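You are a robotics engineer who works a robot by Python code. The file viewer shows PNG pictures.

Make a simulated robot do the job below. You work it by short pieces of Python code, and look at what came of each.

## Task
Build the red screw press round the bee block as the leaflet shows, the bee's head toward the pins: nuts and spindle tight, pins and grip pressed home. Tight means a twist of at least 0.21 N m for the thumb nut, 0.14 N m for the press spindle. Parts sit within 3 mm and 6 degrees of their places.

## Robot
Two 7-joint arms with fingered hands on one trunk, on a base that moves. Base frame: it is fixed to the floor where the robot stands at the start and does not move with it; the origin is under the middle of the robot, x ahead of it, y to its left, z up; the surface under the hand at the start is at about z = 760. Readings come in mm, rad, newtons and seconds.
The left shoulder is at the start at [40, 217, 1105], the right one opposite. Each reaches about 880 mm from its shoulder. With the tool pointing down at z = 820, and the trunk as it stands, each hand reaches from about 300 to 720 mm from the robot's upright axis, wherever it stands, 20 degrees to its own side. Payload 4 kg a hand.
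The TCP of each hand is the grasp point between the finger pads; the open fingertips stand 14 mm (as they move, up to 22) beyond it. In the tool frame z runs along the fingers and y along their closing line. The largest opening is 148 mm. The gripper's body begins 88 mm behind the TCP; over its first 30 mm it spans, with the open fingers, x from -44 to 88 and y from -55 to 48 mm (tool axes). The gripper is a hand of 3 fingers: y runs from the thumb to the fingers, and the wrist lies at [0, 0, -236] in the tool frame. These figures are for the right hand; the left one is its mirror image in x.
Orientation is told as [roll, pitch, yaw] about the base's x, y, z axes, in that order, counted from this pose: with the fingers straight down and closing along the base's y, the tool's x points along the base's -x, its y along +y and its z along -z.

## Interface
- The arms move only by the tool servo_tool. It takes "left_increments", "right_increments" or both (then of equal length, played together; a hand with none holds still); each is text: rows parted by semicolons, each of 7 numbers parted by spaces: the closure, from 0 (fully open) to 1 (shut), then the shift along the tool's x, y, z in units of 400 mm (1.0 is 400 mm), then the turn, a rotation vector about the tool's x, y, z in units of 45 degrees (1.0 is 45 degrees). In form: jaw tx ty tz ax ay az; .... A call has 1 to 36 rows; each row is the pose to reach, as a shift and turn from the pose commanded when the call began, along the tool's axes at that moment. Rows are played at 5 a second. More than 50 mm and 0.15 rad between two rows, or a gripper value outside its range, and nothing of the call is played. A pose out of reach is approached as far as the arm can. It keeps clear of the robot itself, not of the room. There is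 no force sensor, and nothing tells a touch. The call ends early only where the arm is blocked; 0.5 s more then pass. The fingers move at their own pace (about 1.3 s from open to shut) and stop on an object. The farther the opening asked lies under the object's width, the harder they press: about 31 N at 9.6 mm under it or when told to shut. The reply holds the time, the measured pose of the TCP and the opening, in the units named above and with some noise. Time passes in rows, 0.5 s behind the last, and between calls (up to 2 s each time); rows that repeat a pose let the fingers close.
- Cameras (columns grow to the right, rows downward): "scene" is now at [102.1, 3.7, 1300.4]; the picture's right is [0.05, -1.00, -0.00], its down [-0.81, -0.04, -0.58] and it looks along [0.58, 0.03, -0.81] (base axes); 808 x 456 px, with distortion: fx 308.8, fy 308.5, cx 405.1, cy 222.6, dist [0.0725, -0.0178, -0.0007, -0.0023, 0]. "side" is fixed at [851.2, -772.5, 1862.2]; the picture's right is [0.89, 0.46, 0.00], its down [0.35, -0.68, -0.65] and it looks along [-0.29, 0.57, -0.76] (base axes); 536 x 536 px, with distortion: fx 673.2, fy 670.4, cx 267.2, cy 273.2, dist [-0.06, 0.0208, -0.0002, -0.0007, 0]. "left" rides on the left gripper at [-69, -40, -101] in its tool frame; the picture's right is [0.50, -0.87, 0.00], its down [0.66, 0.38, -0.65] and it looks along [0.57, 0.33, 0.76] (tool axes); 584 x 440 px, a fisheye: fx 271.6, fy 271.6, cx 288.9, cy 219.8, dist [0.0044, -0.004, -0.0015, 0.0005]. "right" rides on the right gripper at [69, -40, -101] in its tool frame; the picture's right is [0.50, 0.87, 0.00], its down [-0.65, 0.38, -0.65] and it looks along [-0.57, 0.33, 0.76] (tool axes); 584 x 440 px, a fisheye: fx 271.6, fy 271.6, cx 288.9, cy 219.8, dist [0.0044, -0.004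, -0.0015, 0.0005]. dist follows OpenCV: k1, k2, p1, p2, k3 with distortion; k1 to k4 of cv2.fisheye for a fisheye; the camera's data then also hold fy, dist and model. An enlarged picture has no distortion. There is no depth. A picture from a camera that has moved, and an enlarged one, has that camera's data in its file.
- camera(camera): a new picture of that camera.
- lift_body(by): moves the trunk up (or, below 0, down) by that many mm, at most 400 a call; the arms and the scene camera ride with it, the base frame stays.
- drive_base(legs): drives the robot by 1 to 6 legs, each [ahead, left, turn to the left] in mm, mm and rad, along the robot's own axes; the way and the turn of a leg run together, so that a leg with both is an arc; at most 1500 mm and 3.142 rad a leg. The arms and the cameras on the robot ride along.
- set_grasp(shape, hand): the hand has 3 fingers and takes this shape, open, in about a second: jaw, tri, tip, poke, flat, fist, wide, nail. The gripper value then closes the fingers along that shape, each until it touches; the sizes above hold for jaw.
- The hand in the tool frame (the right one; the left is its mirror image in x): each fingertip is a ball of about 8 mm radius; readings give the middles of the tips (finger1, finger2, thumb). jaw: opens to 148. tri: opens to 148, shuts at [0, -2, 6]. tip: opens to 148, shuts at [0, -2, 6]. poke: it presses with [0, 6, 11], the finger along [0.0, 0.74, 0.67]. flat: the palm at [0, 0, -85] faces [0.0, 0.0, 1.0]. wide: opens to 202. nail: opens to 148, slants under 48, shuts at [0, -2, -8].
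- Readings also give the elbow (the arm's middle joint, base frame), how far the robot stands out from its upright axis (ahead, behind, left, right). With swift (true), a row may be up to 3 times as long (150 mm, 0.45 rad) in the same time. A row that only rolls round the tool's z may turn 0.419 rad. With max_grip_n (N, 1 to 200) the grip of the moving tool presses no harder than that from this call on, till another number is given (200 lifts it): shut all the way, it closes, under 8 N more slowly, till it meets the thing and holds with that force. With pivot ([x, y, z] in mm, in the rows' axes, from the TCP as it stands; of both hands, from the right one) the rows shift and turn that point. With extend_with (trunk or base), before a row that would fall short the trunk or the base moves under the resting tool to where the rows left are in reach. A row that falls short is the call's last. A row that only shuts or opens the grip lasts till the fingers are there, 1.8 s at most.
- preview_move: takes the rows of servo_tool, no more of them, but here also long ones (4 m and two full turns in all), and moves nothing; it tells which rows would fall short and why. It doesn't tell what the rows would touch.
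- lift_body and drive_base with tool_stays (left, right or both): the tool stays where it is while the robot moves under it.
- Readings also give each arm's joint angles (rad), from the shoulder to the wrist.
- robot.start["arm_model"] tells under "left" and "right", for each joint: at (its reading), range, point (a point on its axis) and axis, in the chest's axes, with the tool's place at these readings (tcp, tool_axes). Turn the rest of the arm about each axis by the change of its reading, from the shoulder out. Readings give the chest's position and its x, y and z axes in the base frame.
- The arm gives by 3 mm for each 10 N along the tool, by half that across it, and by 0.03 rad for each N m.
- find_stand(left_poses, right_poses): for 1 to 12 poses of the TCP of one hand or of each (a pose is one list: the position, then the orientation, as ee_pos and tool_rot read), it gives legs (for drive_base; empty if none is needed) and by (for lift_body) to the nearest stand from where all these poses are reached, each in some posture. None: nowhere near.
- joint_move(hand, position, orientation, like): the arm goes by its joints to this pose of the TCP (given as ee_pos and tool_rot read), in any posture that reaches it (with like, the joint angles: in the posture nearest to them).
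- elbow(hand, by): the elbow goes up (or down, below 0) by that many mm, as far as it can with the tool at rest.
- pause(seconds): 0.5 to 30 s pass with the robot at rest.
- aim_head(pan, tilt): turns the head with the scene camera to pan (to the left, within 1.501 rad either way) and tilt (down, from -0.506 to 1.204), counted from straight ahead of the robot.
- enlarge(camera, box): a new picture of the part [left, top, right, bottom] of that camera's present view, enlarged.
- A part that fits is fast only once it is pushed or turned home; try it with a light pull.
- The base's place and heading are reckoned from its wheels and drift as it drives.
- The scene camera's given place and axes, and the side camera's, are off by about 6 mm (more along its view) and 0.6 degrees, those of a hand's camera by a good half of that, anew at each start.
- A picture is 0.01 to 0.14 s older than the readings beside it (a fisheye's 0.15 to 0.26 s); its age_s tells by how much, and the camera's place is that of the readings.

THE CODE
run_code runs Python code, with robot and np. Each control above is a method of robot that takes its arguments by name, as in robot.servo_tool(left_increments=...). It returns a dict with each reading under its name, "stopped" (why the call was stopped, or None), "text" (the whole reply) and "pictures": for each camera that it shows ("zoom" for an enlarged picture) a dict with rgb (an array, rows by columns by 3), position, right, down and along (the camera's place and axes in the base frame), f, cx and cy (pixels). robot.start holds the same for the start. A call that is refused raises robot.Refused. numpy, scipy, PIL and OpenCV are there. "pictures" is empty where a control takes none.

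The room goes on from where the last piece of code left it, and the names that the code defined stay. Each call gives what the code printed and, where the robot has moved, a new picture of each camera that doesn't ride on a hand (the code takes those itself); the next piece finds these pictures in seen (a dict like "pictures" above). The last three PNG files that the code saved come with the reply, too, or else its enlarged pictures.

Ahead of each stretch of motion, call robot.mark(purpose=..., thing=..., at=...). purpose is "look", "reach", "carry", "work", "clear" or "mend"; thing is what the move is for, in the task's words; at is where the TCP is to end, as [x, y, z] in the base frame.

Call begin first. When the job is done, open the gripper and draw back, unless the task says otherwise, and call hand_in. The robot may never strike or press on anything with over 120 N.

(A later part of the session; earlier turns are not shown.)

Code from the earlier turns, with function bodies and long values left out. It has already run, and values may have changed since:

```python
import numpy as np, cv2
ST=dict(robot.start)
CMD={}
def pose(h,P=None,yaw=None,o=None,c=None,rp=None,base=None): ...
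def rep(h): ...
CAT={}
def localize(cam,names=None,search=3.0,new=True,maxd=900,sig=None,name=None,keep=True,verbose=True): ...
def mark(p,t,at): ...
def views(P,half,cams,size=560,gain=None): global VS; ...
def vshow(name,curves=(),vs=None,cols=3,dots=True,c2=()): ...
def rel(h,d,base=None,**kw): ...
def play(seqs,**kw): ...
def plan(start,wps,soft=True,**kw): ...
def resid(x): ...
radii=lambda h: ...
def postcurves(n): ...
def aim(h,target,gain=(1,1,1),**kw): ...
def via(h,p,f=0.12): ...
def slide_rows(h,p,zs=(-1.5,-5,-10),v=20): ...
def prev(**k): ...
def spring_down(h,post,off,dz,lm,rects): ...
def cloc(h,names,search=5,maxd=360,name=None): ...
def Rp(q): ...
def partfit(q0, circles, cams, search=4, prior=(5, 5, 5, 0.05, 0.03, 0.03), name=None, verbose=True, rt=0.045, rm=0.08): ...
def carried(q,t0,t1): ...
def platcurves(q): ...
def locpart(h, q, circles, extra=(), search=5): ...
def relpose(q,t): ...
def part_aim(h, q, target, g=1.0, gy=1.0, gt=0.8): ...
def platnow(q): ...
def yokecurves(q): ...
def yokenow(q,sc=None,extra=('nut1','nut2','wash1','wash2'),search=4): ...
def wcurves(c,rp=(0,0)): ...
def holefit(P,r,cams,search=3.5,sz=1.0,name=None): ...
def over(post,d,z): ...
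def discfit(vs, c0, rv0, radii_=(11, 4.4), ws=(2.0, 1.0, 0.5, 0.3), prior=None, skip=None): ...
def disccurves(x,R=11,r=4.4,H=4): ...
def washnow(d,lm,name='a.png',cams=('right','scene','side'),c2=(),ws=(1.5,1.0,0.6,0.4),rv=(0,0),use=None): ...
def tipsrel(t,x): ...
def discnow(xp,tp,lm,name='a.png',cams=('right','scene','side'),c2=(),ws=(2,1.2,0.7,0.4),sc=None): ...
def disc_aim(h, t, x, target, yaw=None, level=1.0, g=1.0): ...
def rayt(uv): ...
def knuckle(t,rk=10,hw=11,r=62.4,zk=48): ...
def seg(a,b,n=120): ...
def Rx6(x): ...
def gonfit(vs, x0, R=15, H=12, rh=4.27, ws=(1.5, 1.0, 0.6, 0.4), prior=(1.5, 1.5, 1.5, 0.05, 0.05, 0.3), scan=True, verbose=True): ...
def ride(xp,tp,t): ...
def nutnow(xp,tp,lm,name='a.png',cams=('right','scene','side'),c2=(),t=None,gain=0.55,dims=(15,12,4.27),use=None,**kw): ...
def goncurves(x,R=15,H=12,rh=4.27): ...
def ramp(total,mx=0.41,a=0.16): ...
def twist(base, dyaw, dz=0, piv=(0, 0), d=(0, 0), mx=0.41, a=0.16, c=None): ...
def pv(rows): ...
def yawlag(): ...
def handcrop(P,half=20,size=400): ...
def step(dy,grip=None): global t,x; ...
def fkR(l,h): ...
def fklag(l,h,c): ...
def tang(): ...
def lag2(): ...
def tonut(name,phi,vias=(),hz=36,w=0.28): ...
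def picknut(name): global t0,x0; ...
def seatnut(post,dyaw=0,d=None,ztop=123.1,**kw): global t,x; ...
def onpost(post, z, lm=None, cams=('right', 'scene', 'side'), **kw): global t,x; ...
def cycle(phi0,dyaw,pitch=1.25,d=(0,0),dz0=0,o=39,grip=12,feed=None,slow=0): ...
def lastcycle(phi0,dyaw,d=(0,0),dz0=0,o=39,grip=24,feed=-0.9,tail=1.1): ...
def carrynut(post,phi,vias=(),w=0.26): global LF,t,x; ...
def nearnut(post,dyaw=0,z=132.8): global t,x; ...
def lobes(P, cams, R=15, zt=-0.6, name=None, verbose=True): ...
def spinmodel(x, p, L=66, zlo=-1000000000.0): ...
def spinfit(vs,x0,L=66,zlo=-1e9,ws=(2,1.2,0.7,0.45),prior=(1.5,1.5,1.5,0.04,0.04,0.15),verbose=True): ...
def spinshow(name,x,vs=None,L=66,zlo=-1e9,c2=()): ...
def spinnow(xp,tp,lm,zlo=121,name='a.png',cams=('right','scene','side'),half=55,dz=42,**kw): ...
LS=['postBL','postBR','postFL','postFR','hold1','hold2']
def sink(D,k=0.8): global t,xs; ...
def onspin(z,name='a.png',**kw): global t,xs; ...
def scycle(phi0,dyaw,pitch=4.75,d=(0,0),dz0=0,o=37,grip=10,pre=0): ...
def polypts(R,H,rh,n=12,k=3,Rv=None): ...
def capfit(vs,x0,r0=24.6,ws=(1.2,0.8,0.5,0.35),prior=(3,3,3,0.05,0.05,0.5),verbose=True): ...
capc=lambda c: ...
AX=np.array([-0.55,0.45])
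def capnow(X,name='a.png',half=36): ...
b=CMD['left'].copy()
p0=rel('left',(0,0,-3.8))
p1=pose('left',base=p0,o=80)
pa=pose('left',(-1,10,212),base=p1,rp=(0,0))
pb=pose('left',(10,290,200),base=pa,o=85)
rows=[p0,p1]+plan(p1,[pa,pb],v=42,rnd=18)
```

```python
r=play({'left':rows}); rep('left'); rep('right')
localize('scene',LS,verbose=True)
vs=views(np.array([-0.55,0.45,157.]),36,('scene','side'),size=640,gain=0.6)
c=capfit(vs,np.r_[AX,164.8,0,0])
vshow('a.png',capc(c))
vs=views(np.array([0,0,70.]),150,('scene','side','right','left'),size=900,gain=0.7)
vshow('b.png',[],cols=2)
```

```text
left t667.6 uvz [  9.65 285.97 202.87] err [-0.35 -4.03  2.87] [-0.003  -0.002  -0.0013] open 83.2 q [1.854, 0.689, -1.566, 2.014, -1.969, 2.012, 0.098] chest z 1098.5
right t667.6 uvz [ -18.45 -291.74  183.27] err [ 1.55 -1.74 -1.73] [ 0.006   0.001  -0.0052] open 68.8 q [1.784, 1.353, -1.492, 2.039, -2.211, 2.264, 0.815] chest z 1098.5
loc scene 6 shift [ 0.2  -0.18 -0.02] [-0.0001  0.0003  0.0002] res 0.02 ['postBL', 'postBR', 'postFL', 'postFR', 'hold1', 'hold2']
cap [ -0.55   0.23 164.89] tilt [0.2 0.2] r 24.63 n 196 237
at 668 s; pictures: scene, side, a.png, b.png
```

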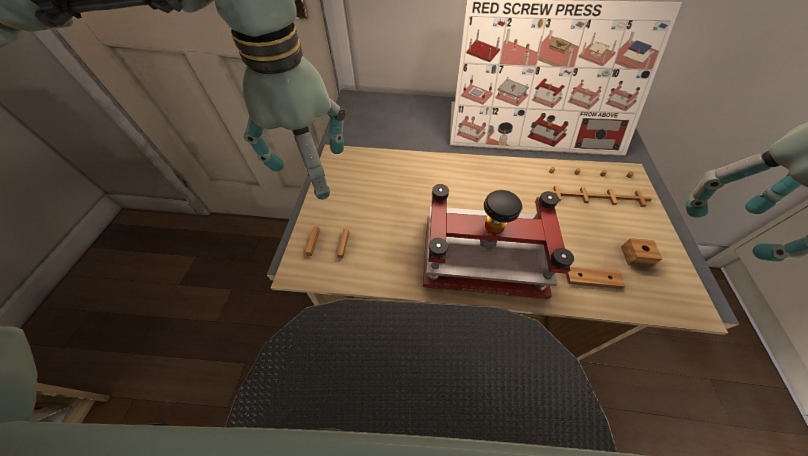

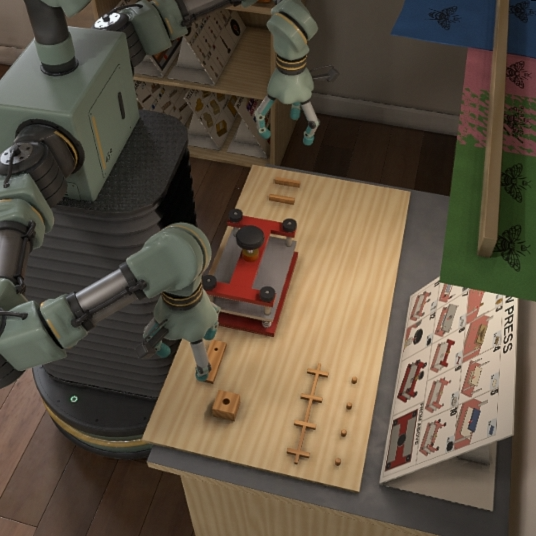

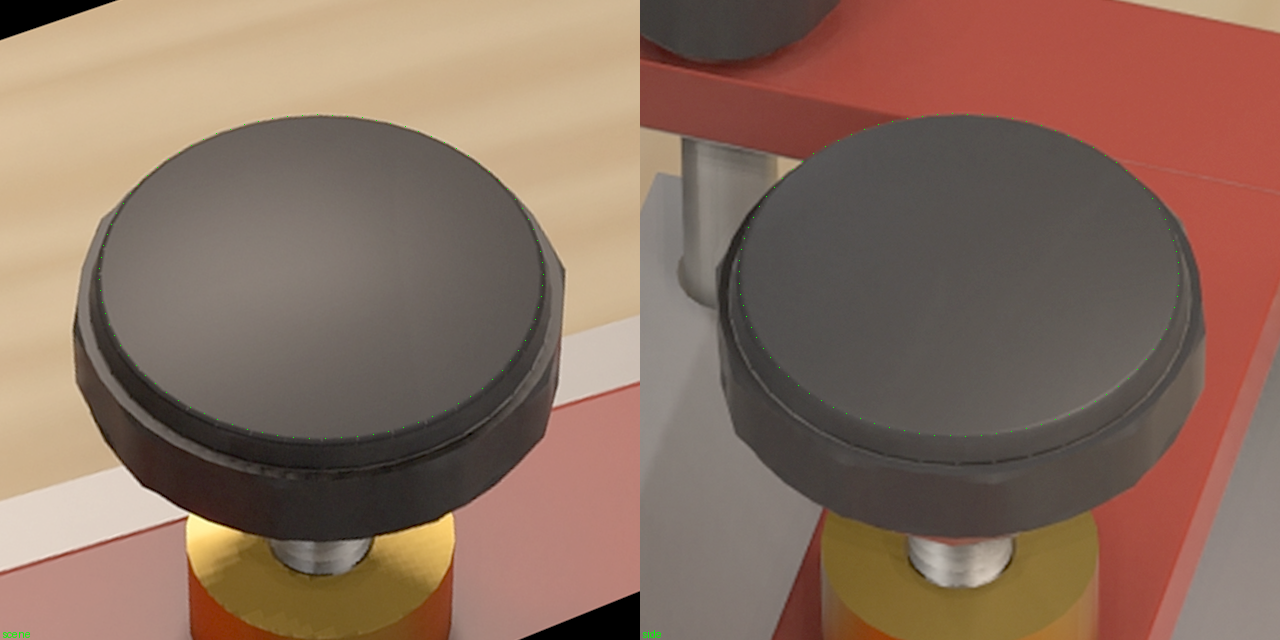

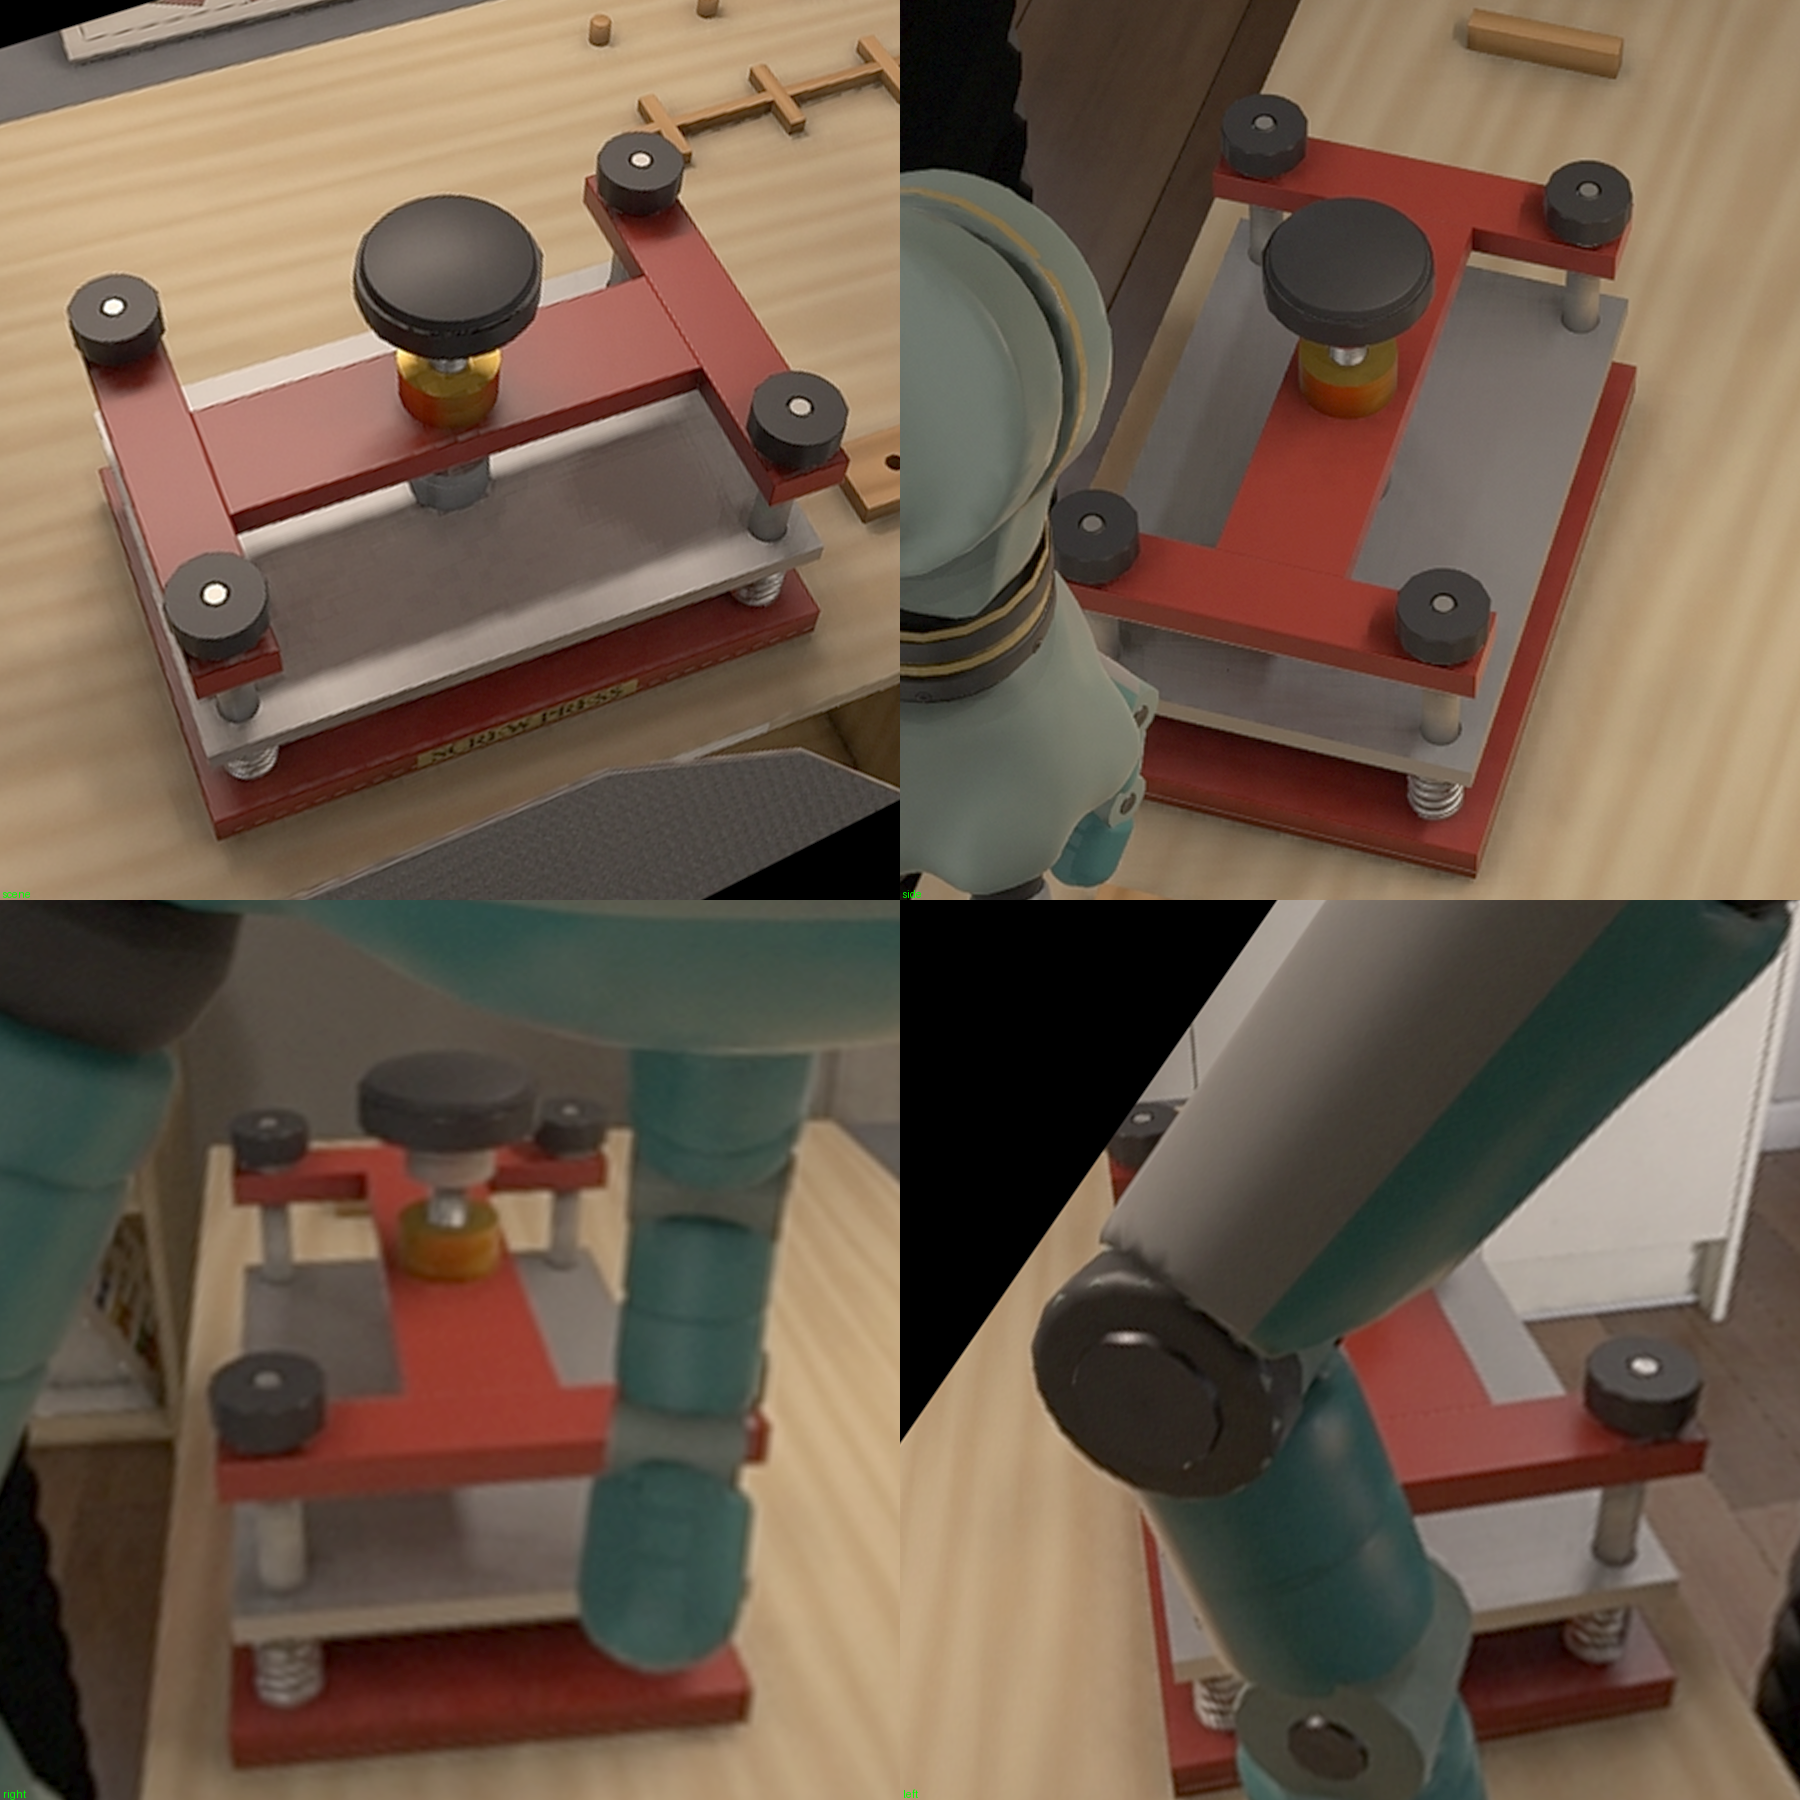

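```python
for n,was in (('postFR',7.6),('postBR',25.1),('postBL',7.6),('postFL',25.8)):
    P=np.array(CAT[n]['P'],float).copy(); P[2]=118.7
    print(n,'was',was,P.round(1)); 
    try: lobes(P,('scene','side'))
    except Exception as e: print(e)
vs=[]
for n in ('postFL','postBL','postFR','postBR'):
    P=np.array(CAT[n]['P'],float).copy(); P[2]=110
    vs+=views(P,26,('side',),size=420,gain=0.6)
vshow('a.png',[],vs=vs,cols=4)
vs=views(np.array([0,0,50.]),135,('scene',),size=1100,gain=0.7)
vshow('b.png',[],vs=vs,cols=1)
```

```text
postFR was 7.6 [-57.  -92.  118.7]
lobes [('scene', 8.0, 0.11, 0.052, 235), ('side', 7.3, 0.07, 0.054, 229)]
postBR was 25.1 [ 57.  -92.  118.7]
lobes [('scene', 25.8, 0.05, 0.046, 235), ('side', 25.7, 0.13, 0.051, 235)]
postBL was 7.6 [ 57.   92.  118.7]
lobes [('scene', 8.4, 0.1, 0.06, 235), ('side', 8.5, 0.07, 0.044, 235)]
postFL was 25.8 [-57.   92.  118.7]
lobes [('scene', 25.2, 0.11, 0.063, 235), ('side', 26.7, 0.09, 0.051, 235)]
at 668 s; pictures: a.png, b.png
```

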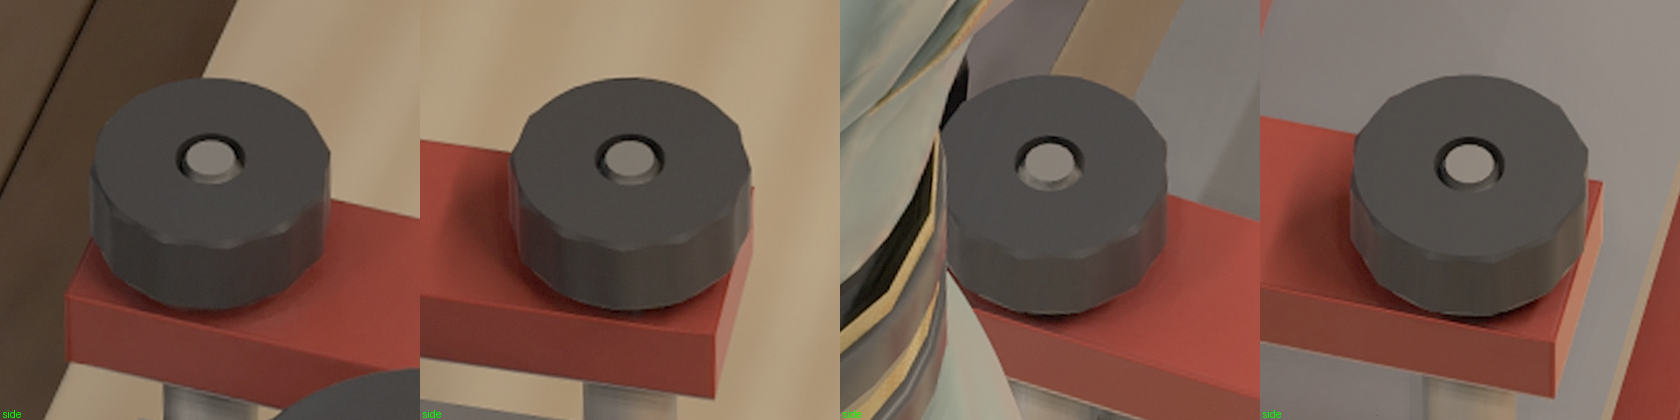

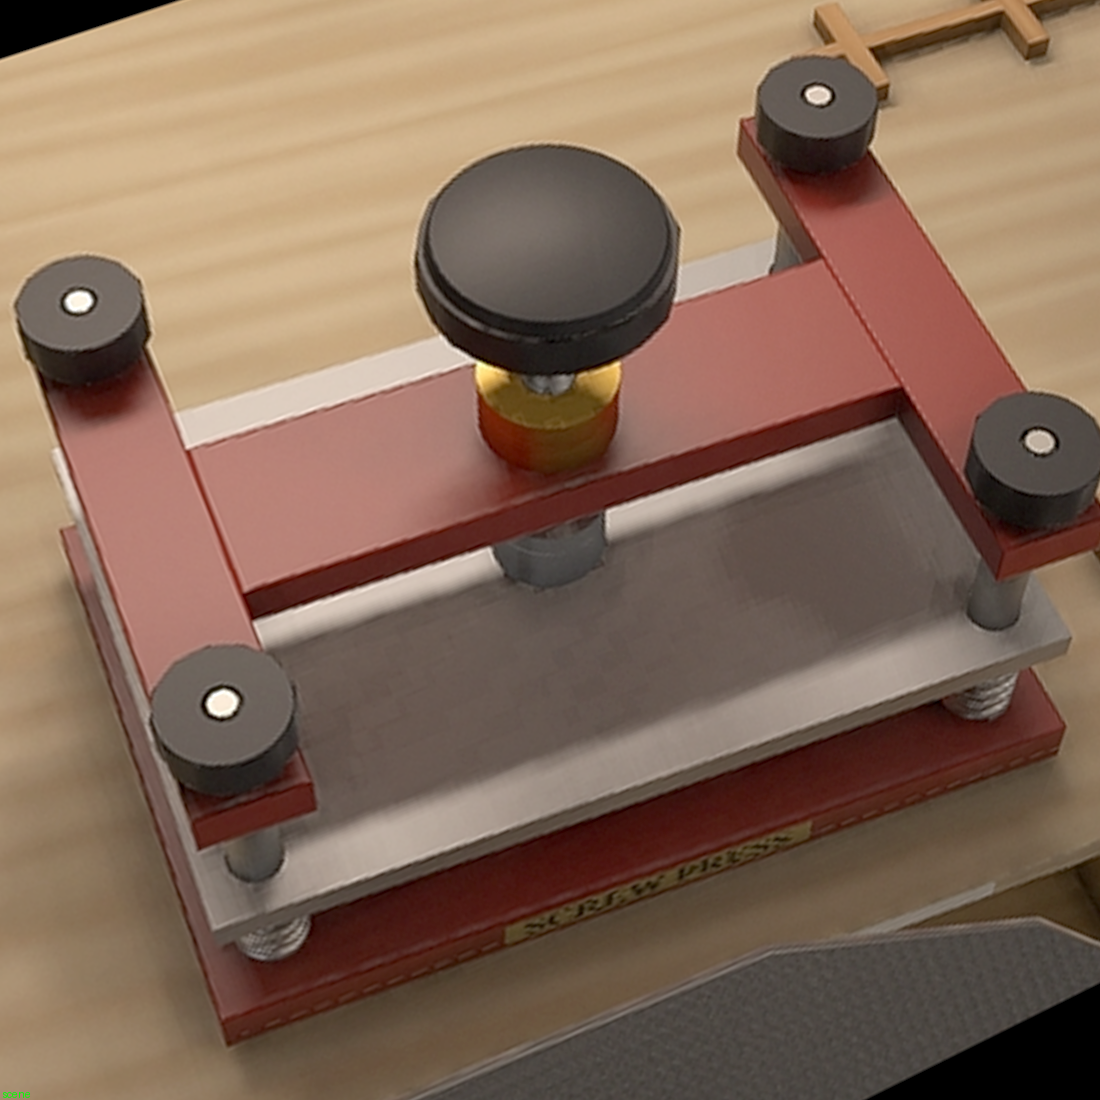

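Request:
hand_in()

```text
Handed in.
```

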